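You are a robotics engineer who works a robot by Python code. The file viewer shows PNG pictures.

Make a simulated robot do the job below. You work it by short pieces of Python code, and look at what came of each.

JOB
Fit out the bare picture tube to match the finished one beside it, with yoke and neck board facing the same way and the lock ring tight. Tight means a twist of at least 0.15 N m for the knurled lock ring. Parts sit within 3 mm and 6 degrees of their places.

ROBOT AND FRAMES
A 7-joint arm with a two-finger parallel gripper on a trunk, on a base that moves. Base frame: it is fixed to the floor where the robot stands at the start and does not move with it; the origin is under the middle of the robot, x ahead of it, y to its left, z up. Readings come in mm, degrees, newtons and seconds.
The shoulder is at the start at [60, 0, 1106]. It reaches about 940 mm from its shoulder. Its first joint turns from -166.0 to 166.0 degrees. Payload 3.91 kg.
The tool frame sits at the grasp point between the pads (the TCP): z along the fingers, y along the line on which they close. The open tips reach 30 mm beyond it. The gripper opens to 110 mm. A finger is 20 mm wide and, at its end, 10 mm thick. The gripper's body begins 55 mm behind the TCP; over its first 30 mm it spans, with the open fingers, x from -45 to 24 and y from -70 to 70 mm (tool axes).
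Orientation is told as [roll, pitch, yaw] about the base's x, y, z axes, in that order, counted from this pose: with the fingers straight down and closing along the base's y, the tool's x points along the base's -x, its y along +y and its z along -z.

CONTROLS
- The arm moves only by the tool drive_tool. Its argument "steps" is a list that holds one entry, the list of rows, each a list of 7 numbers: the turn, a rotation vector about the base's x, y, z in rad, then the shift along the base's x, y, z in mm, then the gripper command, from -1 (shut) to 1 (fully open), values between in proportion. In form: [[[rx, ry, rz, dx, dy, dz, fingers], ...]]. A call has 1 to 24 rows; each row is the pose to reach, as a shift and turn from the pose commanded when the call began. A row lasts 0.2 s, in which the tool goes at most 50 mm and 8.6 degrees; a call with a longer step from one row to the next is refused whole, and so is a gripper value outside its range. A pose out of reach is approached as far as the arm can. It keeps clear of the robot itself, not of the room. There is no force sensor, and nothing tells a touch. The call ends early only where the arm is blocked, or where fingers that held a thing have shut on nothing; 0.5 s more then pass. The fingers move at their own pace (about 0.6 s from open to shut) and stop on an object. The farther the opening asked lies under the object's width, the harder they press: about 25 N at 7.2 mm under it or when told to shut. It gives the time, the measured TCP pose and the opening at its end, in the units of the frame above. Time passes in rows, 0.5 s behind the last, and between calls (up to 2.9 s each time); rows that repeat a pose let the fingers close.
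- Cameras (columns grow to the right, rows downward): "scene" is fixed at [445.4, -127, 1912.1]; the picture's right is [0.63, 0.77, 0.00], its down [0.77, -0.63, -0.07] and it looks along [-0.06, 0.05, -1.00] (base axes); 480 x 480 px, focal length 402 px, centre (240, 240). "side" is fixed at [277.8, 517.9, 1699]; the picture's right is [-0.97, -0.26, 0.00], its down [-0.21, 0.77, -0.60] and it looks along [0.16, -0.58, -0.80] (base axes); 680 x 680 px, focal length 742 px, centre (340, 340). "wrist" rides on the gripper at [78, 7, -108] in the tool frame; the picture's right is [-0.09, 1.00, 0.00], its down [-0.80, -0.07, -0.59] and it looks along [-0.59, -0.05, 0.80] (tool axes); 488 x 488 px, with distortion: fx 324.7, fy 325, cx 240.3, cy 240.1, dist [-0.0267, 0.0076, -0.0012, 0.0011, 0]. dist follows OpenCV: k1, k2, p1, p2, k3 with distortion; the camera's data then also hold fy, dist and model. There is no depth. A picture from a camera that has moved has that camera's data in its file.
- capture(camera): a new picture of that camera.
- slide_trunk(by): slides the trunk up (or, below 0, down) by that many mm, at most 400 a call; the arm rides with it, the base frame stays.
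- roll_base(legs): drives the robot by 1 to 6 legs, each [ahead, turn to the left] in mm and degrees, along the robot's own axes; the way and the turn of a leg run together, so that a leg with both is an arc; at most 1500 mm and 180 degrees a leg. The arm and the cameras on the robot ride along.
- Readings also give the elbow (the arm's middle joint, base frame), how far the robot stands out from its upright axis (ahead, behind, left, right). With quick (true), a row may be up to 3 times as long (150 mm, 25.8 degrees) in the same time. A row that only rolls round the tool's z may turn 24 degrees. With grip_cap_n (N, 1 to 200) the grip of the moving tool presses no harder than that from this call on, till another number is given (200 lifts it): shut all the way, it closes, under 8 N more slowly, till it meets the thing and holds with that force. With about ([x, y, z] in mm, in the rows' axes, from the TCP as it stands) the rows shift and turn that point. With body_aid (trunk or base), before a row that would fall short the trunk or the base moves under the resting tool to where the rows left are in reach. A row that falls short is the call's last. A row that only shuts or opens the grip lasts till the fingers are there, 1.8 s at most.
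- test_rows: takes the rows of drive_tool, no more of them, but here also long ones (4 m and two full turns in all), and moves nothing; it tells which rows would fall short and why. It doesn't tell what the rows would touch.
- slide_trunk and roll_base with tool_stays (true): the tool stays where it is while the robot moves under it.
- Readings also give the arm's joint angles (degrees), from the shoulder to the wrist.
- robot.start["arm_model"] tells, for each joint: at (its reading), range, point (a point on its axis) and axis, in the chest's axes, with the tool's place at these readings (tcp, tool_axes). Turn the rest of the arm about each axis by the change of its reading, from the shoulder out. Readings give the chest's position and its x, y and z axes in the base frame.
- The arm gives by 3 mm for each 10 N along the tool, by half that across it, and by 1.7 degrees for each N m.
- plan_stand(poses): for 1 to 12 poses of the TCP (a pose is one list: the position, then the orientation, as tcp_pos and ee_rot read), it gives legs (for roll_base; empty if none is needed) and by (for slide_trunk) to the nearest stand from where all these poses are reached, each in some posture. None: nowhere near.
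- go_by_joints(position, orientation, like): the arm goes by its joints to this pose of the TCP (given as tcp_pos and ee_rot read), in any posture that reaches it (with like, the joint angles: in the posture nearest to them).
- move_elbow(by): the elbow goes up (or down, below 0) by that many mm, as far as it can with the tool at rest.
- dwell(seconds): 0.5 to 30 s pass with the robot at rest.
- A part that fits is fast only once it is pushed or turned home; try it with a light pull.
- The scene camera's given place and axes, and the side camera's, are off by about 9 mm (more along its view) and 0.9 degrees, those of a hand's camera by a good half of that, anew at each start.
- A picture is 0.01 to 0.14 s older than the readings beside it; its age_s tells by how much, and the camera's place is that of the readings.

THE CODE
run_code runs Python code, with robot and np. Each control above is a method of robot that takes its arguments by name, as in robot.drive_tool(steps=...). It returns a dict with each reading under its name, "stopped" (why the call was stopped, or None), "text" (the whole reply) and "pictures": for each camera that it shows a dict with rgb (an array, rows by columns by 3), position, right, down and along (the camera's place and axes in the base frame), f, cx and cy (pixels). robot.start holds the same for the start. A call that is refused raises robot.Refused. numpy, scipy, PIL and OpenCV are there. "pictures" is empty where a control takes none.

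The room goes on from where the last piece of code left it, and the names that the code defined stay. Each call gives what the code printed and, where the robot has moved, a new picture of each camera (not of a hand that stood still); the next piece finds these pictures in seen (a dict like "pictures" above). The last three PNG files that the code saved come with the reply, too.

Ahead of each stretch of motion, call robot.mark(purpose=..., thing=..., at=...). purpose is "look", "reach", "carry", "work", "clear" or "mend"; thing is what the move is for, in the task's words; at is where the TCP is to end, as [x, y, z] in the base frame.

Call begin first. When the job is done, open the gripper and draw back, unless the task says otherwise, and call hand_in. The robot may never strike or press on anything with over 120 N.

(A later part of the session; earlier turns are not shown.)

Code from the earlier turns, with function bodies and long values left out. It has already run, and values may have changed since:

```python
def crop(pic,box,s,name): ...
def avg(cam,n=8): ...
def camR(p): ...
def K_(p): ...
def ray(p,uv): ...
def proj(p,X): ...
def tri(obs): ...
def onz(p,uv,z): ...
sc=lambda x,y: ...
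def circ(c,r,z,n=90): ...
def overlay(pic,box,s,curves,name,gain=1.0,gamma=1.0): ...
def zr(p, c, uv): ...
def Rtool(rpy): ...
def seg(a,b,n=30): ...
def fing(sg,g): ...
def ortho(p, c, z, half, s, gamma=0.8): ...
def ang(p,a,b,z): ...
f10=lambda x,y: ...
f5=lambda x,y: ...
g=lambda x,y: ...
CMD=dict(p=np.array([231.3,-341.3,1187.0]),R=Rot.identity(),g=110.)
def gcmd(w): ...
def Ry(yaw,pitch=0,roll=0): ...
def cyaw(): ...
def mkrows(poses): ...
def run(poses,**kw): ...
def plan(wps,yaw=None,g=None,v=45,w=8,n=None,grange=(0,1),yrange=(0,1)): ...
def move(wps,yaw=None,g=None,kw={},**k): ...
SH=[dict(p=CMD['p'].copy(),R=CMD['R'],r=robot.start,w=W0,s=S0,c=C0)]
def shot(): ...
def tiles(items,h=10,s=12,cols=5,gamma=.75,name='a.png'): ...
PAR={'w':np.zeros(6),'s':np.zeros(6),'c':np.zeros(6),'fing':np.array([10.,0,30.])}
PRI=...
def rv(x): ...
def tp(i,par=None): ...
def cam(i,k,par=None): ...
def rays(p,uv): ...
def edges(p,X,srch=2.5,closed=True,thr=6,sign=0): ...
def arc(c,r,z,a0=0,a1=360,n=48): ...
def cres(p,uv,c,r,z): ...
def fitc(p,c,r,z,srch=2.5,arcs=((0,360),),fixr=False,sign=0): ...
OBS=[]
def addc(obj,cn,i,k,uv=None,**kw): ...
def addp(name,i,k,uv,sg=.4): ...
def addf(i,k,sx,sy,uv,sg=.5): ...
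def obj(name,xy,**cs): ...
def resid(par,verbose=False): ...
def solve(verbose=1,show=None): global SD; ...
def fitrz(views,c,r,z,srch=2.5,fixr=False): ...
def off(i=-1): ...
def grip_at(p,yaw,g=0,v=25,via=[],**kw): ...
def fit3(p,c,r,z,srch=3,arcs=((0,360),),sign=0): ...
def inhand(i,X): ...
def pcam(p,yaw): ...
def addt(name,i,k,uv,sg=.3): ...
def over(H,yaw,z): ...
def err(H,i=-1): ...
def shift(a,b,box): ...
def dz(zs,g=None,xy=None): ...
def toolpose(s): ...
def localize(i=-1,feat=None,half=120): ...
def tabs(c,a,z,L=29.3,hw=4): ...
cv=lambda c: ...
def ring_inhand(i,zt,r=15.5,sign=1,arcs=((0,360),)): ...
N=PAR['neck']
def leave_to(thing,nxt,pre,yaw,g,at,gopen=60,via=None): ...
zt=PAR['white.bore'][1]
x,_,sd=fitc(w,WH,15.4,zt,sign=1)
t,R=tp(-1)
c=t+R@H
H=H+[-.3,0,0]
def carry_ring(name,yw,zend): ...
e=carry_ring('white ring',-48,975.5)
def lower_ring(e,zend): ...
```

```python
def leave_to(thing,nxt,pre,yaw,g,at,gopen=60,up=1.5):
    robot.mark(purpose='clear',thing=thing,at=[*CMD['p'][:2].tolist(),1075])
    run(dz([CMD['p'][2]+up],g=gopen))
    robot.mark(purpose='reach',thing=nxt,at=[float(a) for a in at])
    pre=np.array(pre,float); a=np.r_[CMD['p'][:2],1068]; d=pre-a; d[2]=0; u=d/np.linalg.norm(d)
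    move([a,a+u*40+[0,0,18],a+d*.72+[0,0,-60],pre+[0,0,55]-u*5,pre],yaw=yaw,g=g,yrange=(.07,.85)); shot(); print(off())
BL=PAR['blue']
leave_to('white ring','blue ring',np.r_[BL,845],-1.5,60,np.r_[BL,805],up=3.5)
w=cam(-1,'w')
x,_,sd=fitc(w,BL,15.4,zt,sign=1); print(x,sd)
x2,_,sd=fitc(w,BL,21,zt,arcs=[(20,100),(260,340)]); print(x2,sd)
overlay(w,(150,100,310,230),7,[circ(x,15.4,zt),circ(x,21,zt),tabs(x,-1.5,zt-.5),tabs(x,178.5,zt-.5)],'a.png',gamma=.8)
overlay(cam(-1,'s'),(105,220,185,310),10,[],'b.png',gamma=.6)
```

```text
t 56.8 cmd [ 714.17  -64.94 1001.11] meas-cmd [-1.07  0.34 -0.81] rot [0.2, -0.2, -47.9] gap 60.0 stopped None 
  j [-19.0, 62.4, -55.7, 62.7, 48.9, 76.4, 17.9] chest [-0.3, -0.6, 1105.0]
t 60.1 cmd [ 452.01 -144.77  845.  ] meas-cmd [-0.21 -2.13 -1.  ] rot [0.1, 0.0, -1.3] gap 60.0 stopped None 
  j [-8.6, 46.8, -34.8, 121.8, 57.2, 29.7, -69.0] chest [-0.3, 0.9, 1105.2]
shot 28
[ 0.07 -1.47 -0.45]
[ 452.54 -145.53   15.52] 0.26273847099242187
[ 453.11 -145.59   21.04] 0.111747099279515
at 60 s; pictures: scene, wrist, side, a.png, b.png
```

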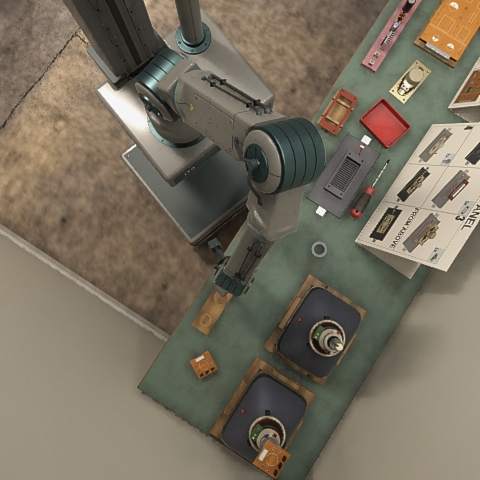

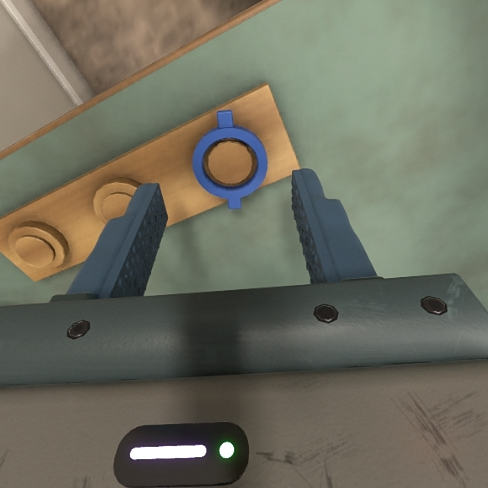

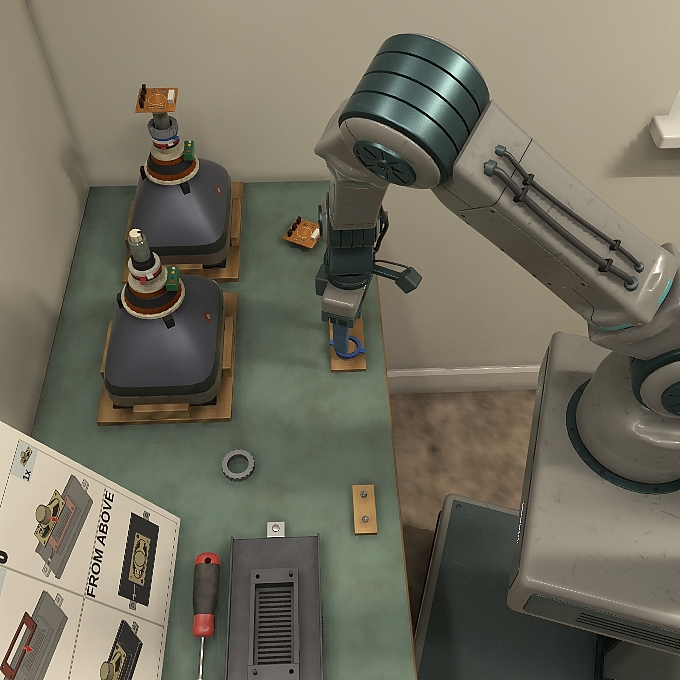

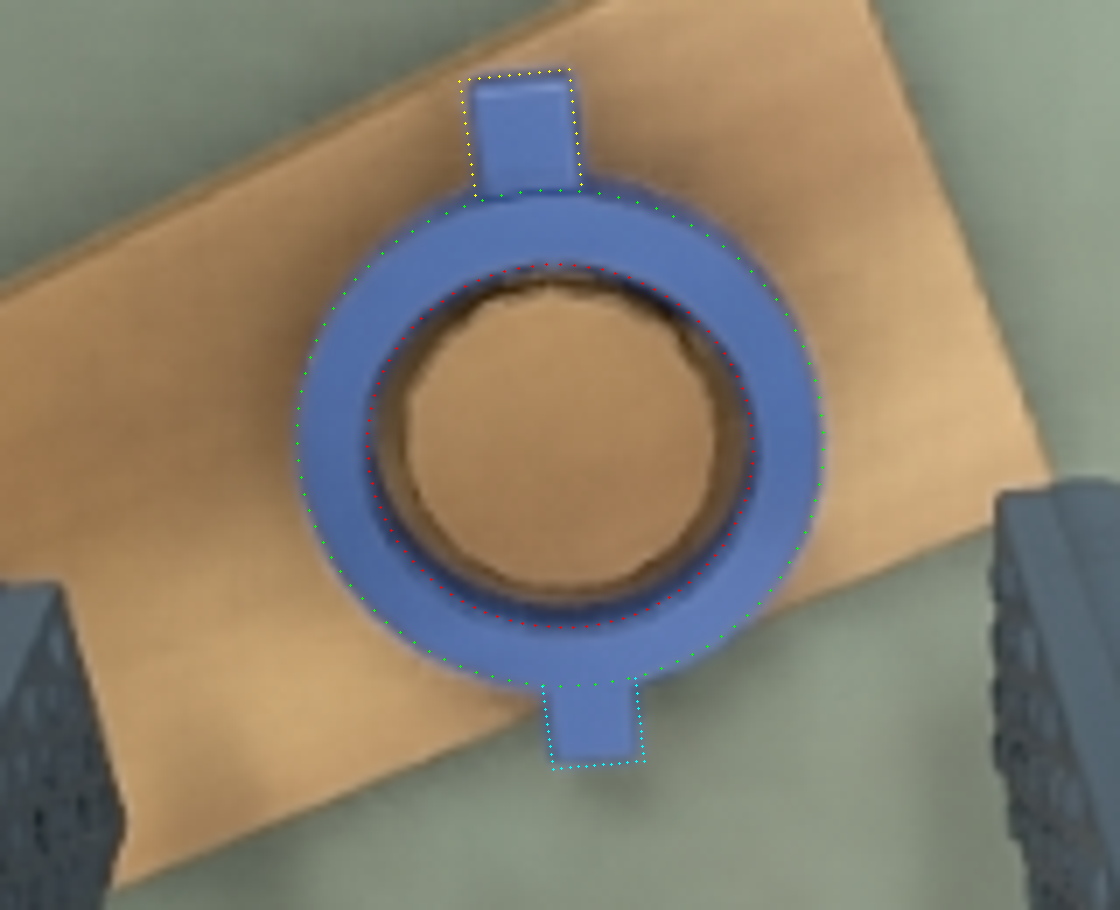

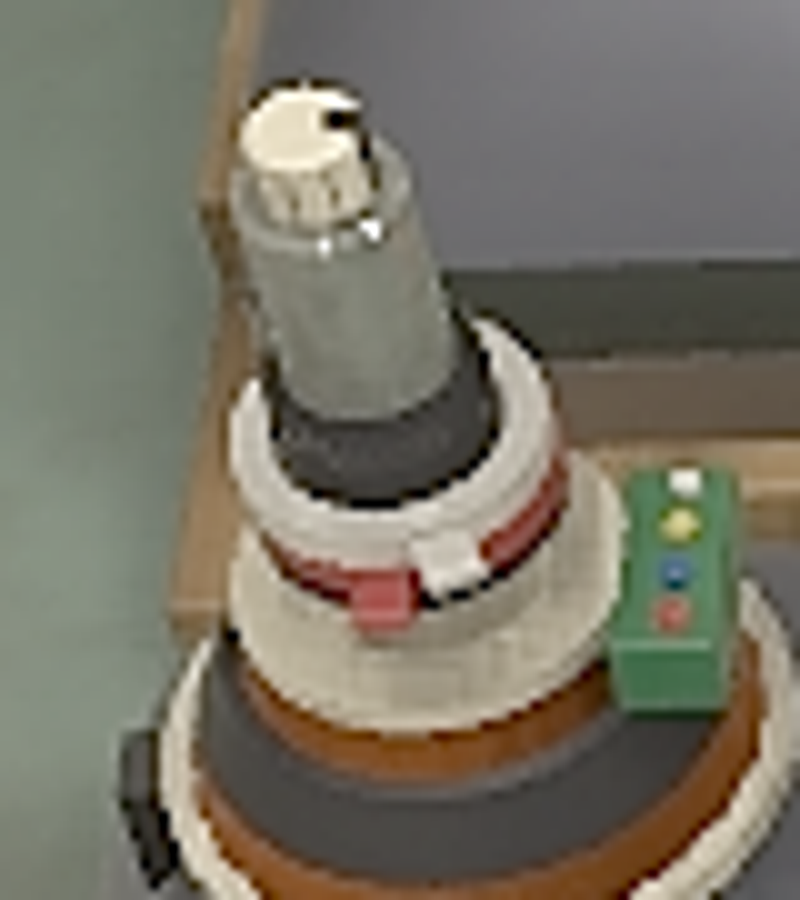

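```python
grip_at(np.r_[x[:2],805.6]-off()*[1,.7,1],-1.6); shot(); print(off())
H=ring_inhand(-1,tp(-1)[0][2]-zt)
t,R=tp(-1); c=t+R@H
overlay(cam(-1,'w'),(150,120,310,260),7,[circ(c,15.4,zt),circ(c,21,zt),tabs(c,-1.6,zt-.5),tabs(c,178.4,zt-.5)],'a.png',gamma=.8)
```

```text
t 61.9 cmd [ 452.47 -144.5   806.05] meas-cmd [ 0.73 -0.3   0.45] rot [0.0, 0.0, -1.4] gap 41.2 stopped None 
  j [-5.3, 51.4, -30.2, 120.3, 63.1, 26.2, -73.8] chest [-0.2, 0.9, 1105.3]
shot 29
[ 0.63  0.12 -0.12]
in hand [ 1.07 -0.02 26.87] r 15.37 0.24
at 62 s; pictures: scene, wrist, side, a.png
```

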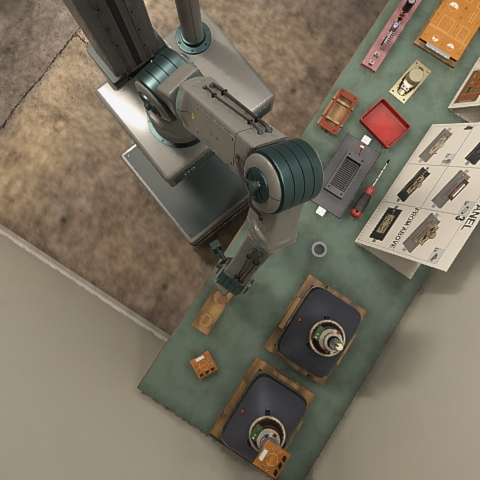

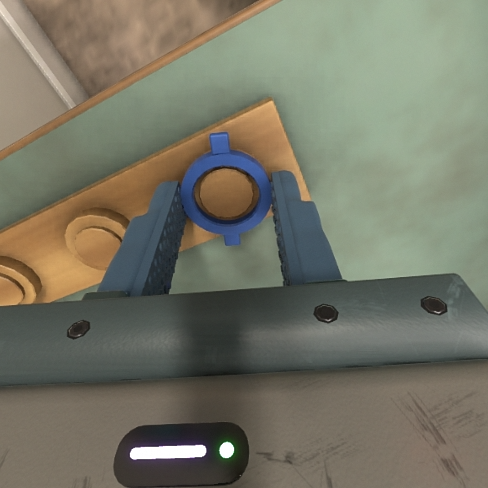

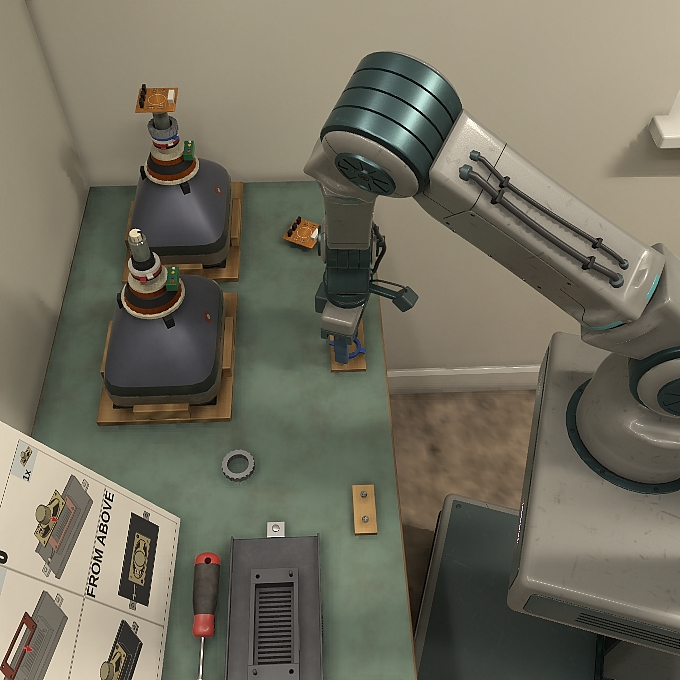

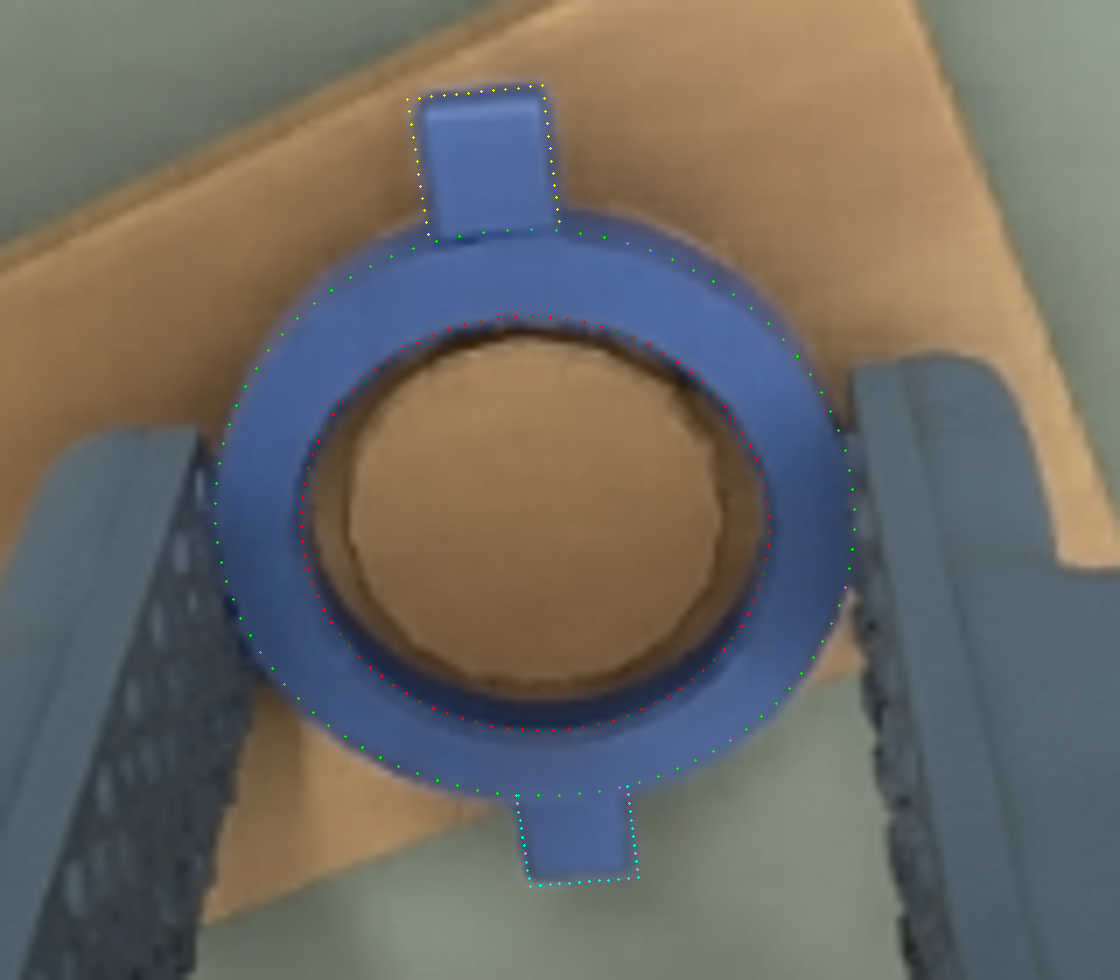

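```python
H=H+[-.3,0,0]
e=carry_ring('blue ring',-23.8,980.5)
tiles([(SH[-2]['w'],(219.5,150)),(SH[-1]['w'],(219.5,150))],h=24,s=9,cols=2,name='b.png')
```

```text
t 65.5 cmd [ 715.4   -65.54 1025.87] meas-cmd [-0.8   2.44 -0.97] rot [-0.3, 0.0, -23.9] gap 41.2 stopped None 
  j [-17.6, 60.1, -52.8, 60.3, 44.7, 78.1, -3.6] chest [-0.2, 0.8, 1105.6]
shot 30
yk rim [-0.89 -0.64 -0.73] 16 0.16
yk disc [-1.69  0.87 -2.01] 13 0.22
corr [-0.13  0.53  0.34  0.04 -0.01  0.  ] off [-0.91  3.08 -1.01]
part at [713.75 -62.23 997.99] off axis [-1.34  1.92]
at 66 s; pictures: scene, wrist, side, a.png, b.png
```

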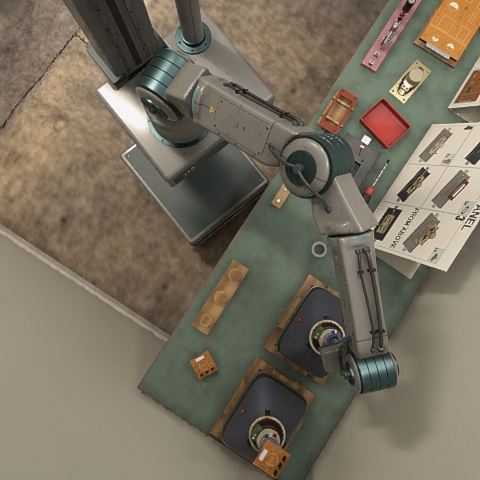

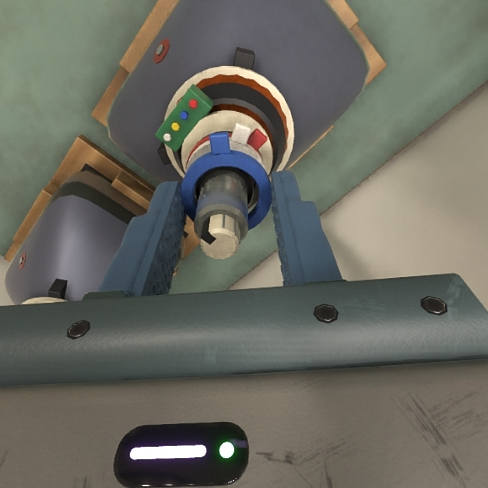

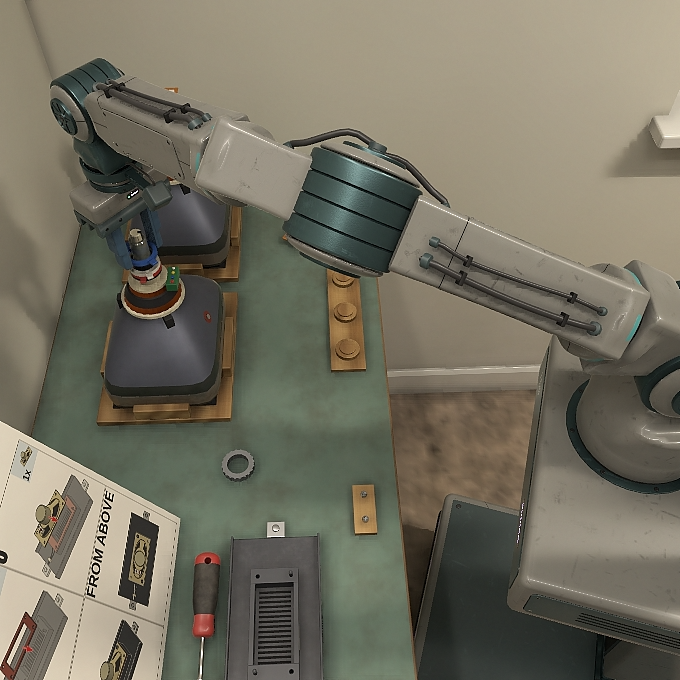

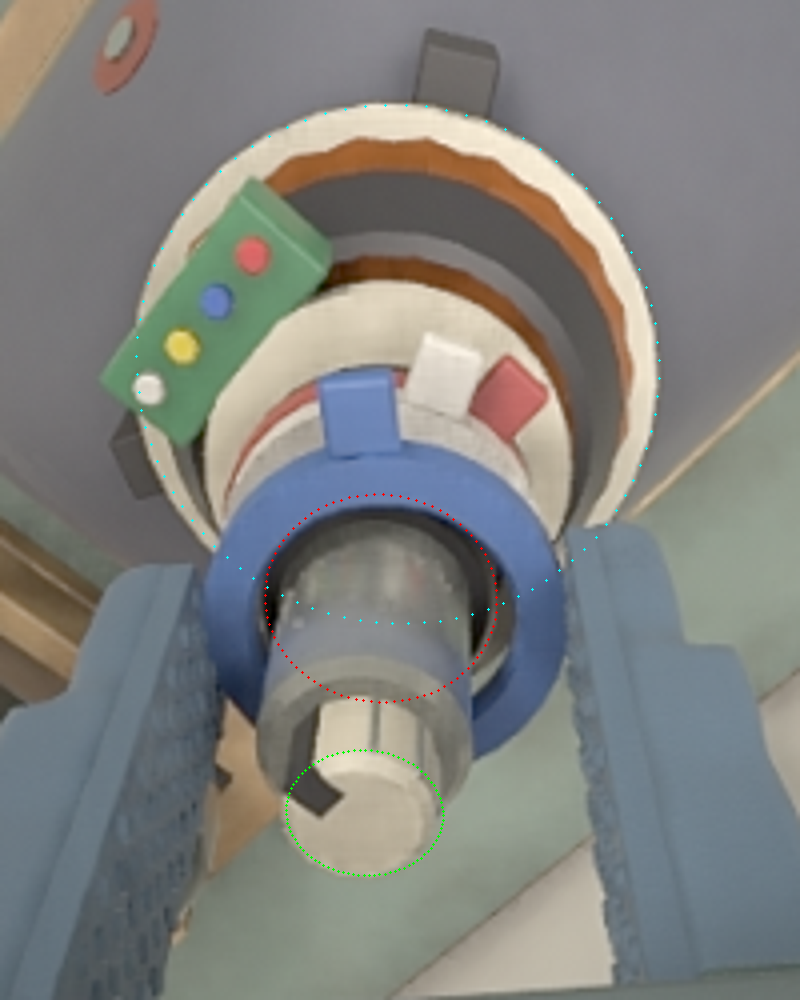

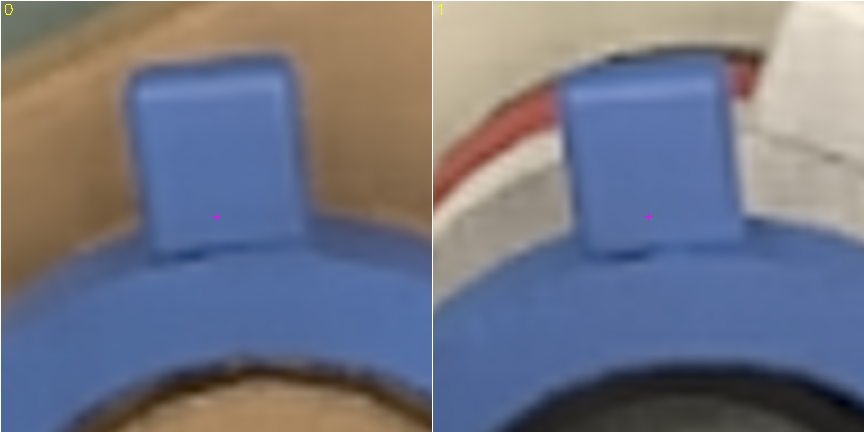

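```python
lower_ring(e*1.25,980.5)
```

```text
t 66.5 cmd [ 716.57  -67.23 1012.37] meas-cmd [-1.17  1.93 -0.37] rot [0.0, 0.0, -23.7] gap 41.2 stopped None 
  j [-17.0, 61.0, -52.1, 60.5, 45.0, 76.9, -4.0] chest [-0.1, 1.0, 1105.5]
shot 31
part at [714.54 -65.63 984.77] off axis [-0.55 -1.48]
(array([-0.01, -0.31], dtype=float32), 0.973)
t 67.2 cmd [ 716.57  -67.23 1005.37] meas-cmd [0.23 1.73 1.53] rot [0.1, -0.1, -23.7] gap 41.2 stopped None 
  j [-17.0, 61.2, -51.8, 60.8, 45.2, 76.3, -4.2] chest [-0.5, 1.1, 1105.7]
shot 32
[-0.25  0.92  1.88]
part at [715.59 -66.03 980.38] off axis [ 0.51 -1.88]
at 67 s; pictures: scene, wrist, side, b.png, a.png
```

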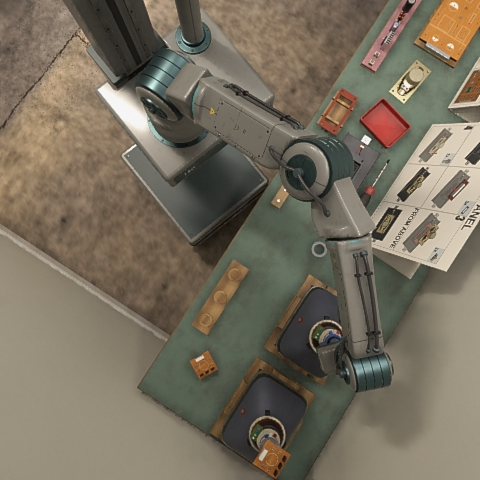

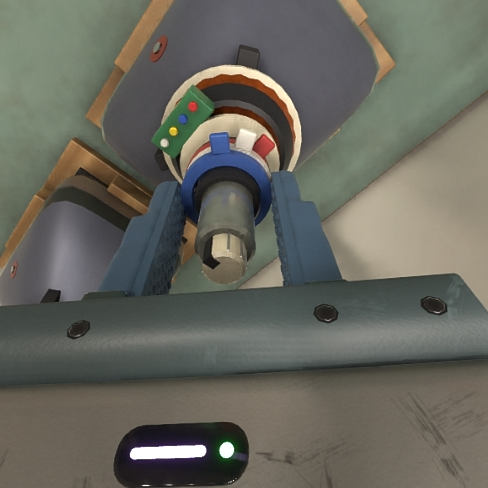

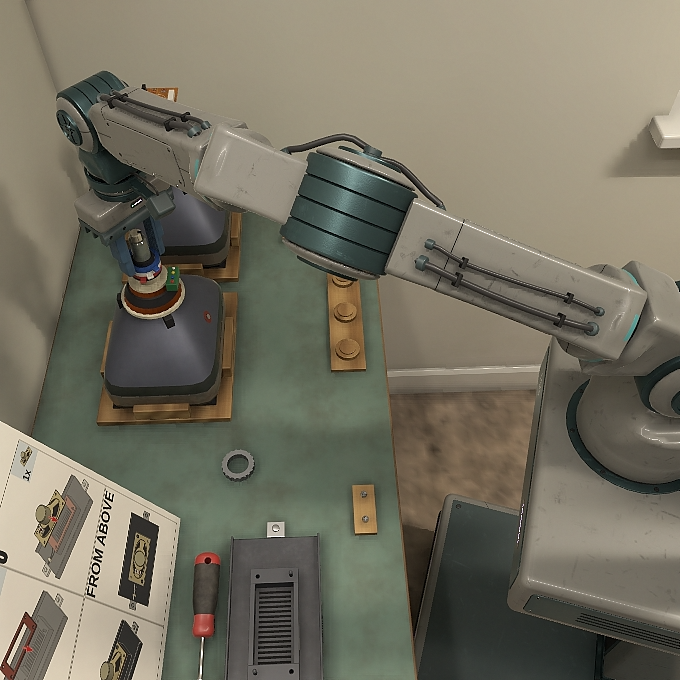

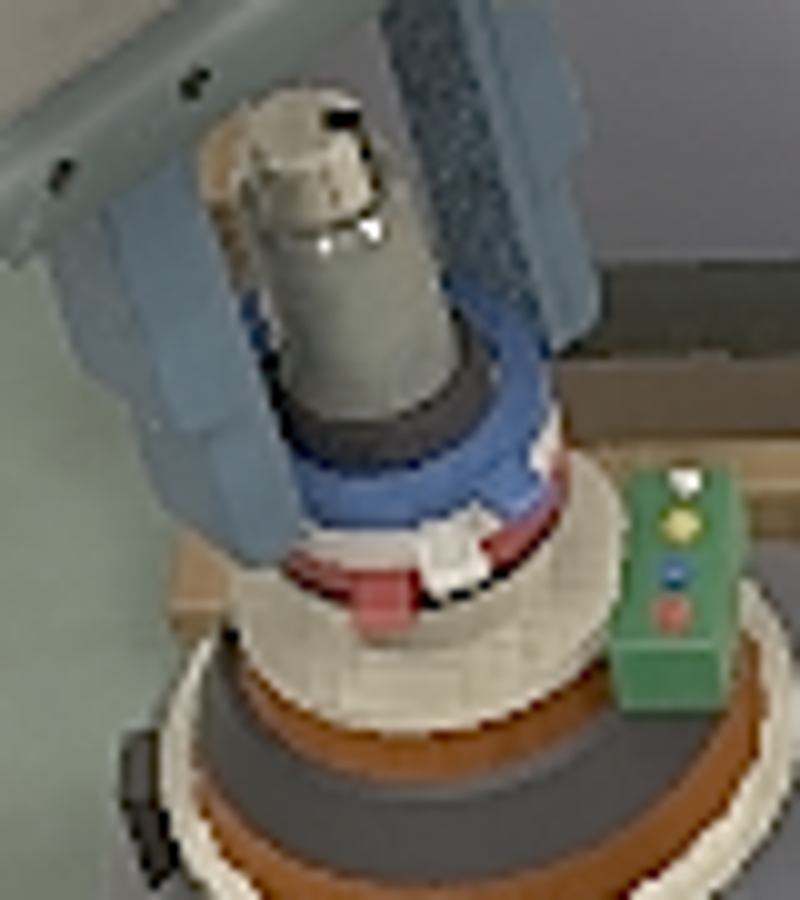

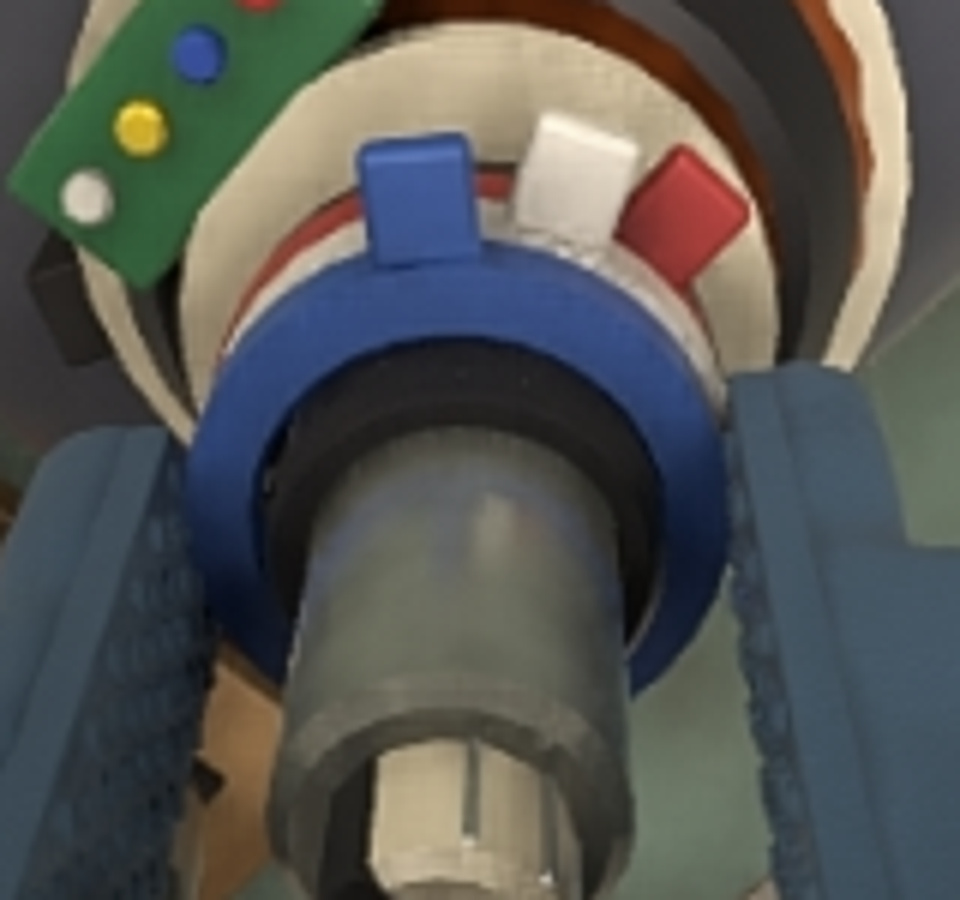

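```python
LK=PAR['lock']; zl=PAR['lock.bore'][1]
robot.mark(purpose='clear',thing='blue ring',at=[*CMD['p'][:2].tolist(),1075])
run(dz([CMD['p'][2]+2],g=62,xy=CMD['p'][:2]+[-.4,.8]))
robot.mark(purpose='reach',thing='lock ring',at=[*LK.tolist(),792])
a=np.r_[CMD['p'][:2],1068]
move([a,a+[-28,28,17],np.r_[LK+[18,-16],990],np.r_[LK,890],np.r_[LK,835]],yaw=50,g=64,yrange=(.07,.9),w=8.4); shot(); print(off())
w=cam(-1,'w')
x,_,sd=fitc(w,LK,15.1,zl,sign=1); print(x,sd,LK)
print('bottom',fitrz([(w,[(0,100)])],x[:2],x[2],758,fixr=True,srch=3))
overlay(w,(150,100,310,230),7,[circ(x,15.1,zl),circ(x,23,zl),arc(x,15.1,758,0,100,20)],'a.png',gamma=.8)
overlay(cam(-1,'s'),(105,220,185,310),10,[],'b.png',gamma=.6)
```

```text
t 68.0 cmd [ 716.17  -66.43 1007.37] meas-cmd [-1.47 -0.57 -1.77] rot [0.0, 0.0, -23.8] gap 62.0 stopped None 
  j [-17.1, 61.1, -51.8, 61.0, 45.1, 76.1, -4.2] chest [-0.2, 0.8, 1105.5]
t 71.3 cmd [548.4   88.48 835.  ] meas-cmd [ 1.6  -0.88 -0.2 ] rot [0.0, 0.0, 49.8] gap 62.0 stopped None 
  j [-32.0, 51.9, -28.8, 105.8, 42.9, 33.9, -74.2] chest [-0.2, 0.9, 1105.7]
shot 33
[ 1.49 -0.37 -0.42]
[549.44  90.42  15.21] 0.12204793112733832 [548.4   88.48]
bottom (array([ 15.21, 758.06]), 0.13)
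at 71 s; pictures: scene, wrist, side, a.png, b.png
```

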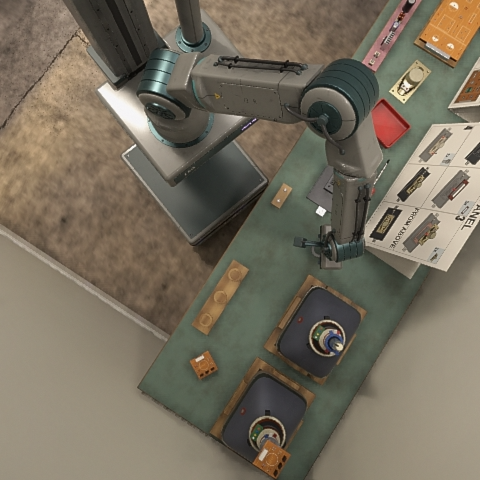

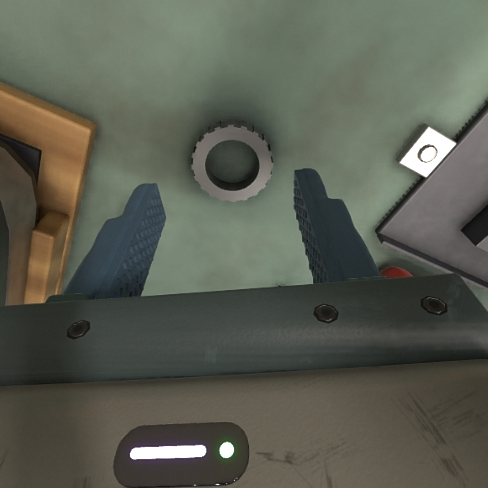

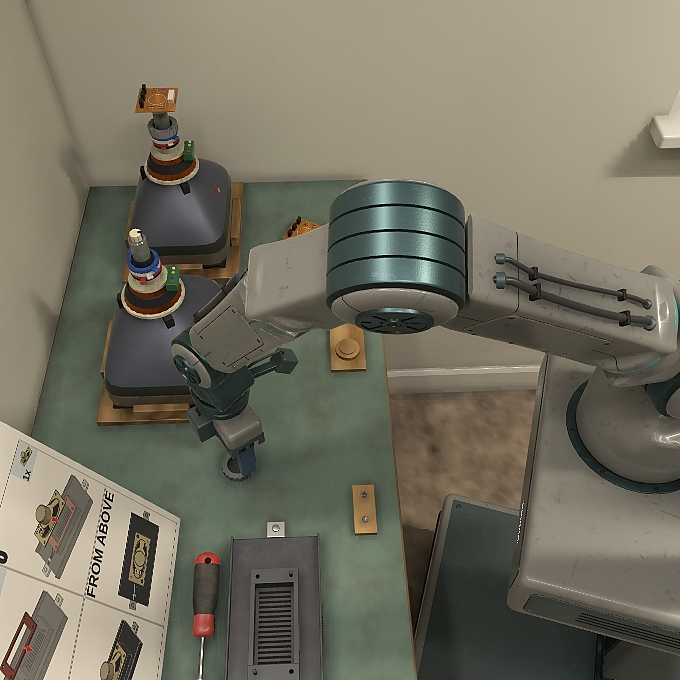

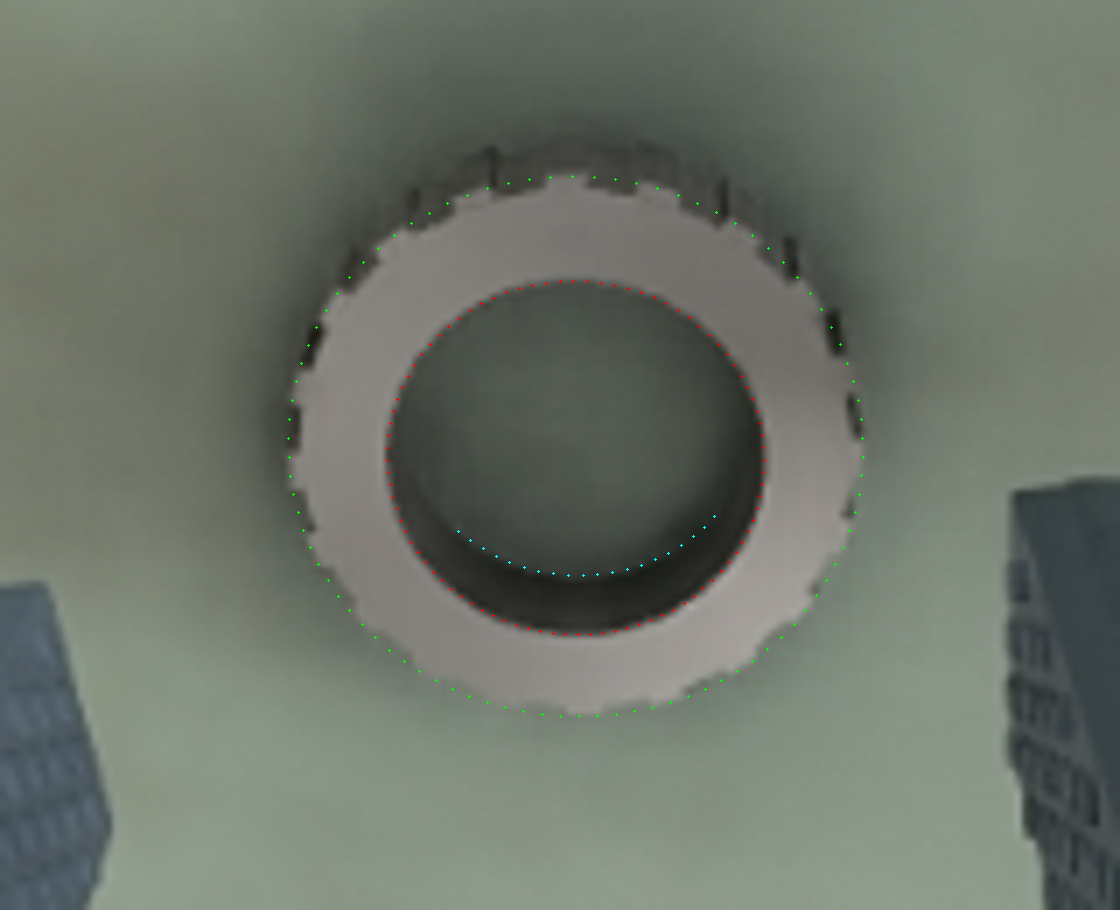

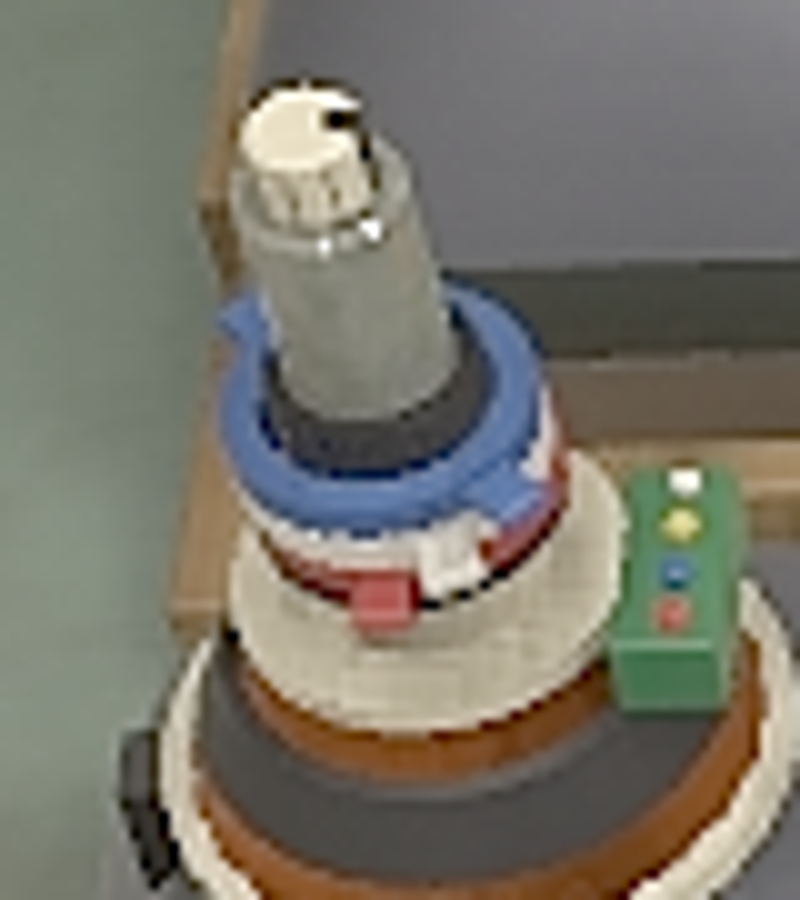

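```python
addc('lock','bore',33,'w',sign=1,srch=4)
addp('b2',33,'w',(95,123.5),1.0)
addp('key',25,'w',(130+340/4,40+812/4),.4); addp('er',25,'w',(130+181/4,40+326/4),.4); addp('ew',25,'w',(130+149/4,40+483/4),.4); addc('yk','rim',25,'w',arcs=[(30,180)],srch=3,sign=-1)
addp('key',30,'w',(130+333/4,40+807/4),.4); addp('er',30,'w',(130+252/4,40+257/4),.4); addp('ew',30,'w',(130+148/4,40+389/4),.4); addc('yk','rim',30,'w',arcs=[(50,175)],srch=3,sign=-1); addp('p_anode',30,'w',(130+119/4,40+37/4),.4)
def clean():
    for k in [k for k in PAR if k.startswith('shot') and not any(o[1]==int(k[4:]) for o in OBS)]: PAR.pop(k); PRI.pop(k)
clean(); solve(show=['w','neck','yk','key','shot','lock']); N=PAR['neck']; print(off())
tiles([(SH[33]['w'],(95,123.5))],h=12,s=12,cols=1)
```

```text
lock bore 33 w [549.43  90.42  15.21] 48 0.12
yk rim 25 w [715.4  -64.46  44.1 ] 20 0.26
yk rim 30 w [715.32 -65.33  44.6 ] 16 0.23
('c', 0, 'c', 'yoke') bore [-0.43  0.11]
('c', 0, 'c', 'red') bore [-0.46  0.22]
('c', 0, 'w', 'red') bore [0.34 0.15]
('c', 0, 'c', 'blue') bore [-0.41  0.26]
('f', 1, 'w', (1, -1))  [-0.5   0.03]
('p', 4, 'w', 'b2')  [-0.74 -0.72]
('p', 0, 's', 'b2')  [0.71 0.82]
('p', 0, 'c', 'b2')  [-0.72  0.04]
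('c', 10, 'w', 'neck') top [-0.32  0.13]
('c', 5, 'w', 'neck') top [0.22 0.51]
('c', 20, 'w', 'yk') rim [-0.3   0.25]
('c', 20, 'w', 'yk') disc [0.08 0.43]
('p', 33, 'w', 'b2')  [-1.61  3.14]
cost 124.49821076772032
w [-4.51  5.7   1.39 -0.22 -0.19  0.71] +- [0.33 0.19 0.61 0.05 0.07 0.06]
lock [548.23  89.06] +- [0.32 0.26]
lock.bore [ 15.14 770.32] +- [0.08 0.74]
shot0 [ 0.01  0.17 -0.21  0.01  0.01 -0.03] +- [0.44 0.44 0.45 0.05 0.05 0.05]
shot1 [-0.29 -0.72  0.57 -0.   -0.01 -0.07] +- [0.3  0.31 0.35 0.05 0.06 0.05]
shot2 [ 0.17  0.96  0.22  0.03 -0.01  0.01] +- [0.26 0.27 0.35 0.07 0.06 0.06]
neck [714.81 -64.21] +- [0.26 0.19]
neck.top [   7.53 1031.54] +- [0.12 0.62]
shot3 [ 0.46 -0.07  0.17  0.01 -0.03 -0.02] +- [0.39 0.3  0.39 0.07 0.07 0.07]
shot4 [-0.26 -0.59 -0.26  0.    0.    0.  ] +- [0.3  0.24 0.31 0.05 0.06 0.06]
yk [715.04 -64.11] +- [0.26 0.19]
yk.rim [ 44.08 913.63] +- [0.15 0.78]
yk.disc [ 27.14 947.75] +- [0.15 0.75]
shot5 [ 0.01 -0.32 -0.22  0.02 -0.01 -0.01] +- [0.23 0.2  0.32 0.06 0.06 0.07]
shot6 [ 0.22  0.52 -0.08 -0.05 -0.05  0.02] +- [0.23 0.2  0.3  0.06 0.06 0.07]
shot7 [ 0.11 -0.43  0.24  0.01  0.   -0.01] +- [0.21 0.21 0.34 0.06 0.06 0.07]
shot10 [-0.08  0.55 -0.05  0.01 -0.    0.03] +- [0.23 0.2  0.31 0.05 0.06 0.07]
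key [ 711.85  -65.31 1032.56] +- [0.26 0.18 0.61]
shot20 [ 0.12 -0.18  0.09 -0.    0.05 -0.01] +- [0.23 0.26 0.29 0.07 0.06 0.07]
shot25 [-0.11  0.47 -0.13  0.02 -0.   -0.01] +- [0.21 0.26 0.34 0.05 0.05 0.05]
shot30 [ 0.15  0.77  0.05  0.02  0.   -0.  ] +- [0.21 0.21 0.33 0.05 0.05 0.05]
shot33 [-0.47 -0.76 -0.28 -0.05  0.01  0.04] +- [0.27 0.3  0.37 0.07 0.07 0.07]
[ 1.03 -1.13 -0.7 ]
at 71 s; pictures: a.png
```

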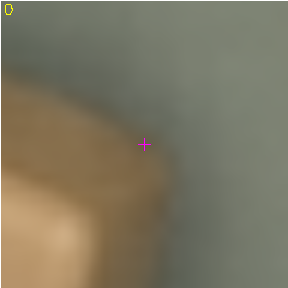

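```python
OBS[:]=[o for o in OBS if not(o[0]=='p' and o[3]=='b2' and o[1]==33)]
solve(show=['w','neck','yk','key','shot33','lock']); N=PAR['neck']; LK=PAR['lock']; zl=PAR['lock.bore'][1]; print(off())
grip_at(np.r_[LK,zl+23.2]-off(),50); shot(); print(off())
H=ring_inhand(-1,tp(-1)[0][2]-zl,r=15.14)
t,R=tp(-1); c=t+R@H
overlay(cam(-1,'w'),(150,120,310,260),7,[circ(c,15.14,zl),circ(c,23,zl)],'a.png',gamma=.8)
```

```text
('c', 0, 'c', 'yoke') bore [-0.43  0.11]
('c', 0, 'c', 'red') bore [-0.46  0.22]
('c', 0, 'w', 'red') bore [0.34 0.15]
('c', 0, 'c', 'blue') bore [-0.41  0.26]
('f', 1, 'w', (1, -1))  [-0.5   0.03]
('c', 10, 'w', 'neck') top [-0.33  0.12]
('c', 5, 'w', 'neck') top [0.21 0.51]
('c', 20, 'w', 'yk') rim [-0.3   0.26]
('c', 20, 'w', 'yk') disc [0.08 0.43]
cost 110.99995024773881
w [-4.48  5.68  1.43 -0.23 -0.21  0.71] +- [0.33 0.19 0.61 0.05 0.08 0.06]
lock [548.22  89.05] +- [0.32 0.26]
lock.bore [ 15.13 770.39] +- [0.08 0.74]
neck [714.78 -64.2 ] +- [0.26 0.19]
neck.top [   7.52 1031.59] +- [0.12 0.62]
yk [715.03 -64.1 ] +- [0.26 0.19]
yk.rim [ 44.05 913.75] +- [0.15 0.78]
yk.disc [ 27.13 947.85] +- [0.15 0.75]
key [ 711.83  -65.31 1032.58] +- [0.26 0.18 0.61]
shot33 [-0.45 -0.76 -0.37 -0.03  0.02  0.  ] +- [0.27 0.3  0.38 0.07 0.07 0.07]
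[ 1.04 -1.13 -0.79]
t 73.1 cmd [547.18  90.18 794.39] meas-cmd [-0.48  0.82 -1.49] rot [0.0, 0.0, 49.8] gap 43.7 stopped None 
  j [-29.7, 56.2, -25.0, 104.4, 44.9, 29.8, -75.4] chest [-0.2, 1.0, 1105.7]
shot 34
[ 0.    1.29 -1.18]
in hand [ 0.7  -0.   22.81] r 15.15 0.15
at 73 s; pictures: scene, wrist, side, a.png
```

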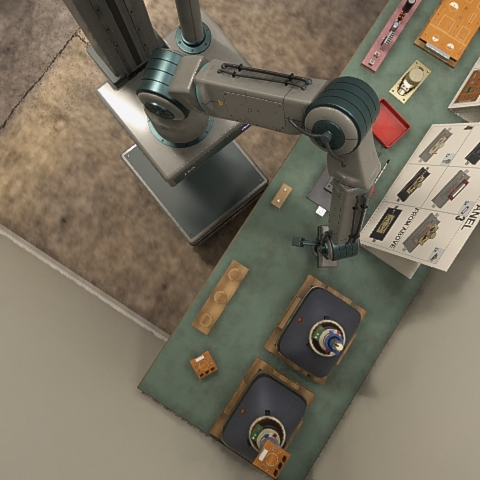

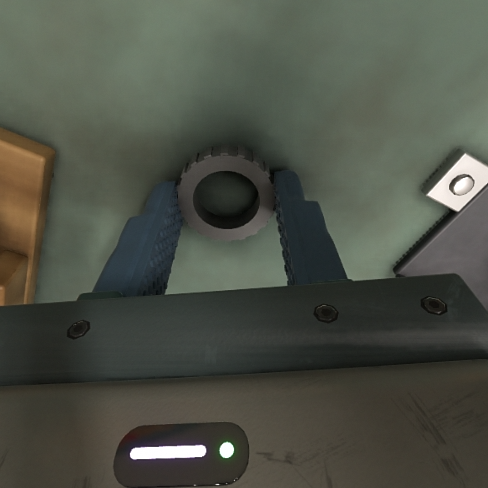

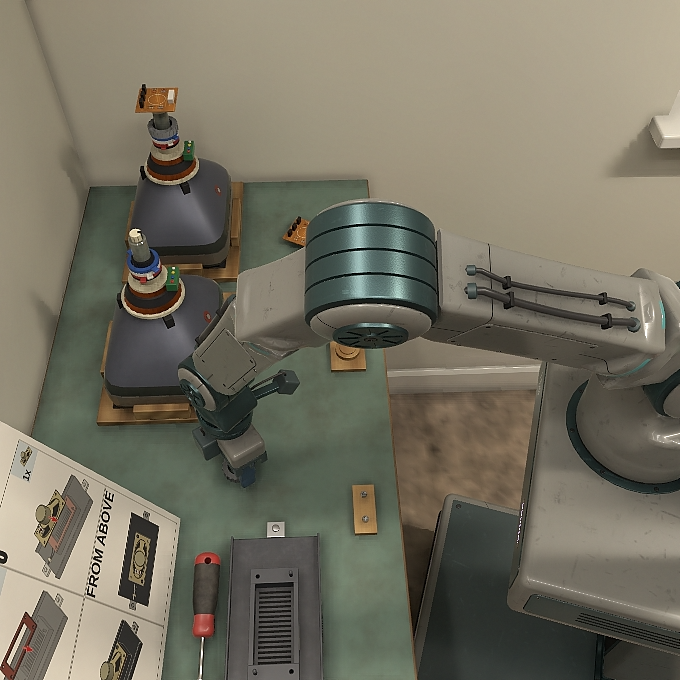

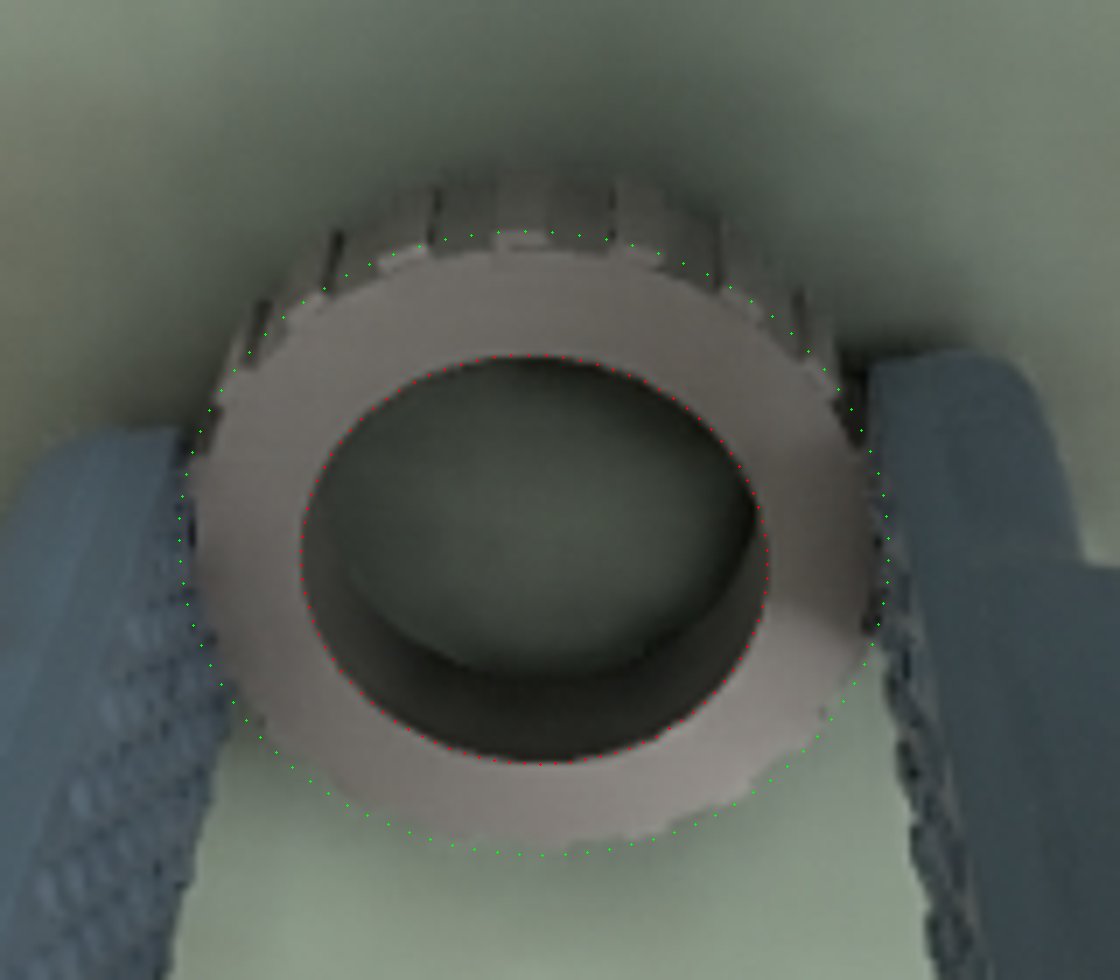

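```python
yw=135
T=over(H,yw,1029)-np.array([0.2,0,-.3])
robot.mark(purpose='carry',thing='lock ring',at=over(H,yw,1020).tolist())
d=T-CMD['p']; d[2]=0; u=d/np.linalg.norm(d)
ps,_=plan([CMD['p']+[0,0,50],np.r_[(CMD['p']+d*.22)[:2],1020],T-u*42+[0,0,66],T+[0,0,44],T],yaw=yw,v=42,yrange=(.1,.85))
t=robot.test_rows(steps=[mkrows(ps)])['text']; print(t,len(ps))
if 'every row' in t:
    r=run(ps); CMD['yaw']=yw; print(r['text']); shot(); localize(half=60); err(H)
    overlay(cam(-1,'w'),(130,40,330,290),4,[circ(N,14.2,989),circ(N,*PAR['neck.top']),circ(PAR['yk'],*PAR['yk.rim'])],'a.png',gamma=.6)
```

```text
every row is in reach 18
t 77.3 cmd [ 714.09  -63.7  1029.3 ] meas-cmd [-0.69  0.9  -0.6 ] rot [0.1, -0.2, 134.7] gap 43.7 stopped None 
  j [-3.9, 51.5, -19.5, 60.1, 15.9, 71.1, -148.7] chest [-0.1, 0.9, 1105.4]
time: 77.3
tcp_pos: [713.4, -62.8, 1028.7]
ee_rot: [0.1, -0.2, 134.7]
finger_gap: 43.7
joint angles: [-3.9, 51.5, -19.5, 60.1, 15.9, 71.1, -148.7]
elbow: [379.1, 7.4, 1315.5]
joints allow a turn about the tool's z of: [340.0, -30.0]
trunk travel left (down, up): [-551.0, 59.0]
robot x, y, heading: [-0.8, 2.8, 0.0]
stands out: [788.0, 250.0, 258.0, 258.0]
chest position: [-0.1, 0.9, 1105.4]
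chest axes: [[1.0, 0.0, -0.0001], [0.0, 1.0, -0.0001], [0.0001, 0.0001, 1.0]]
shot 35
yk rim [-0.55 -0.56 -0.48] 15 0.17
yk disc [-0.17 -1.   -0.7 ] 16 0.12
corr [ 0.73  0.26  0.36 -0.   -0.02  0.  ] off [-0.53  1.41 -0.07]
part at [ 713.91  -62.83 1006.41] off axis [-0.87  1.37]
at 77 s; pictures: scene, wrist, side, a.png
```

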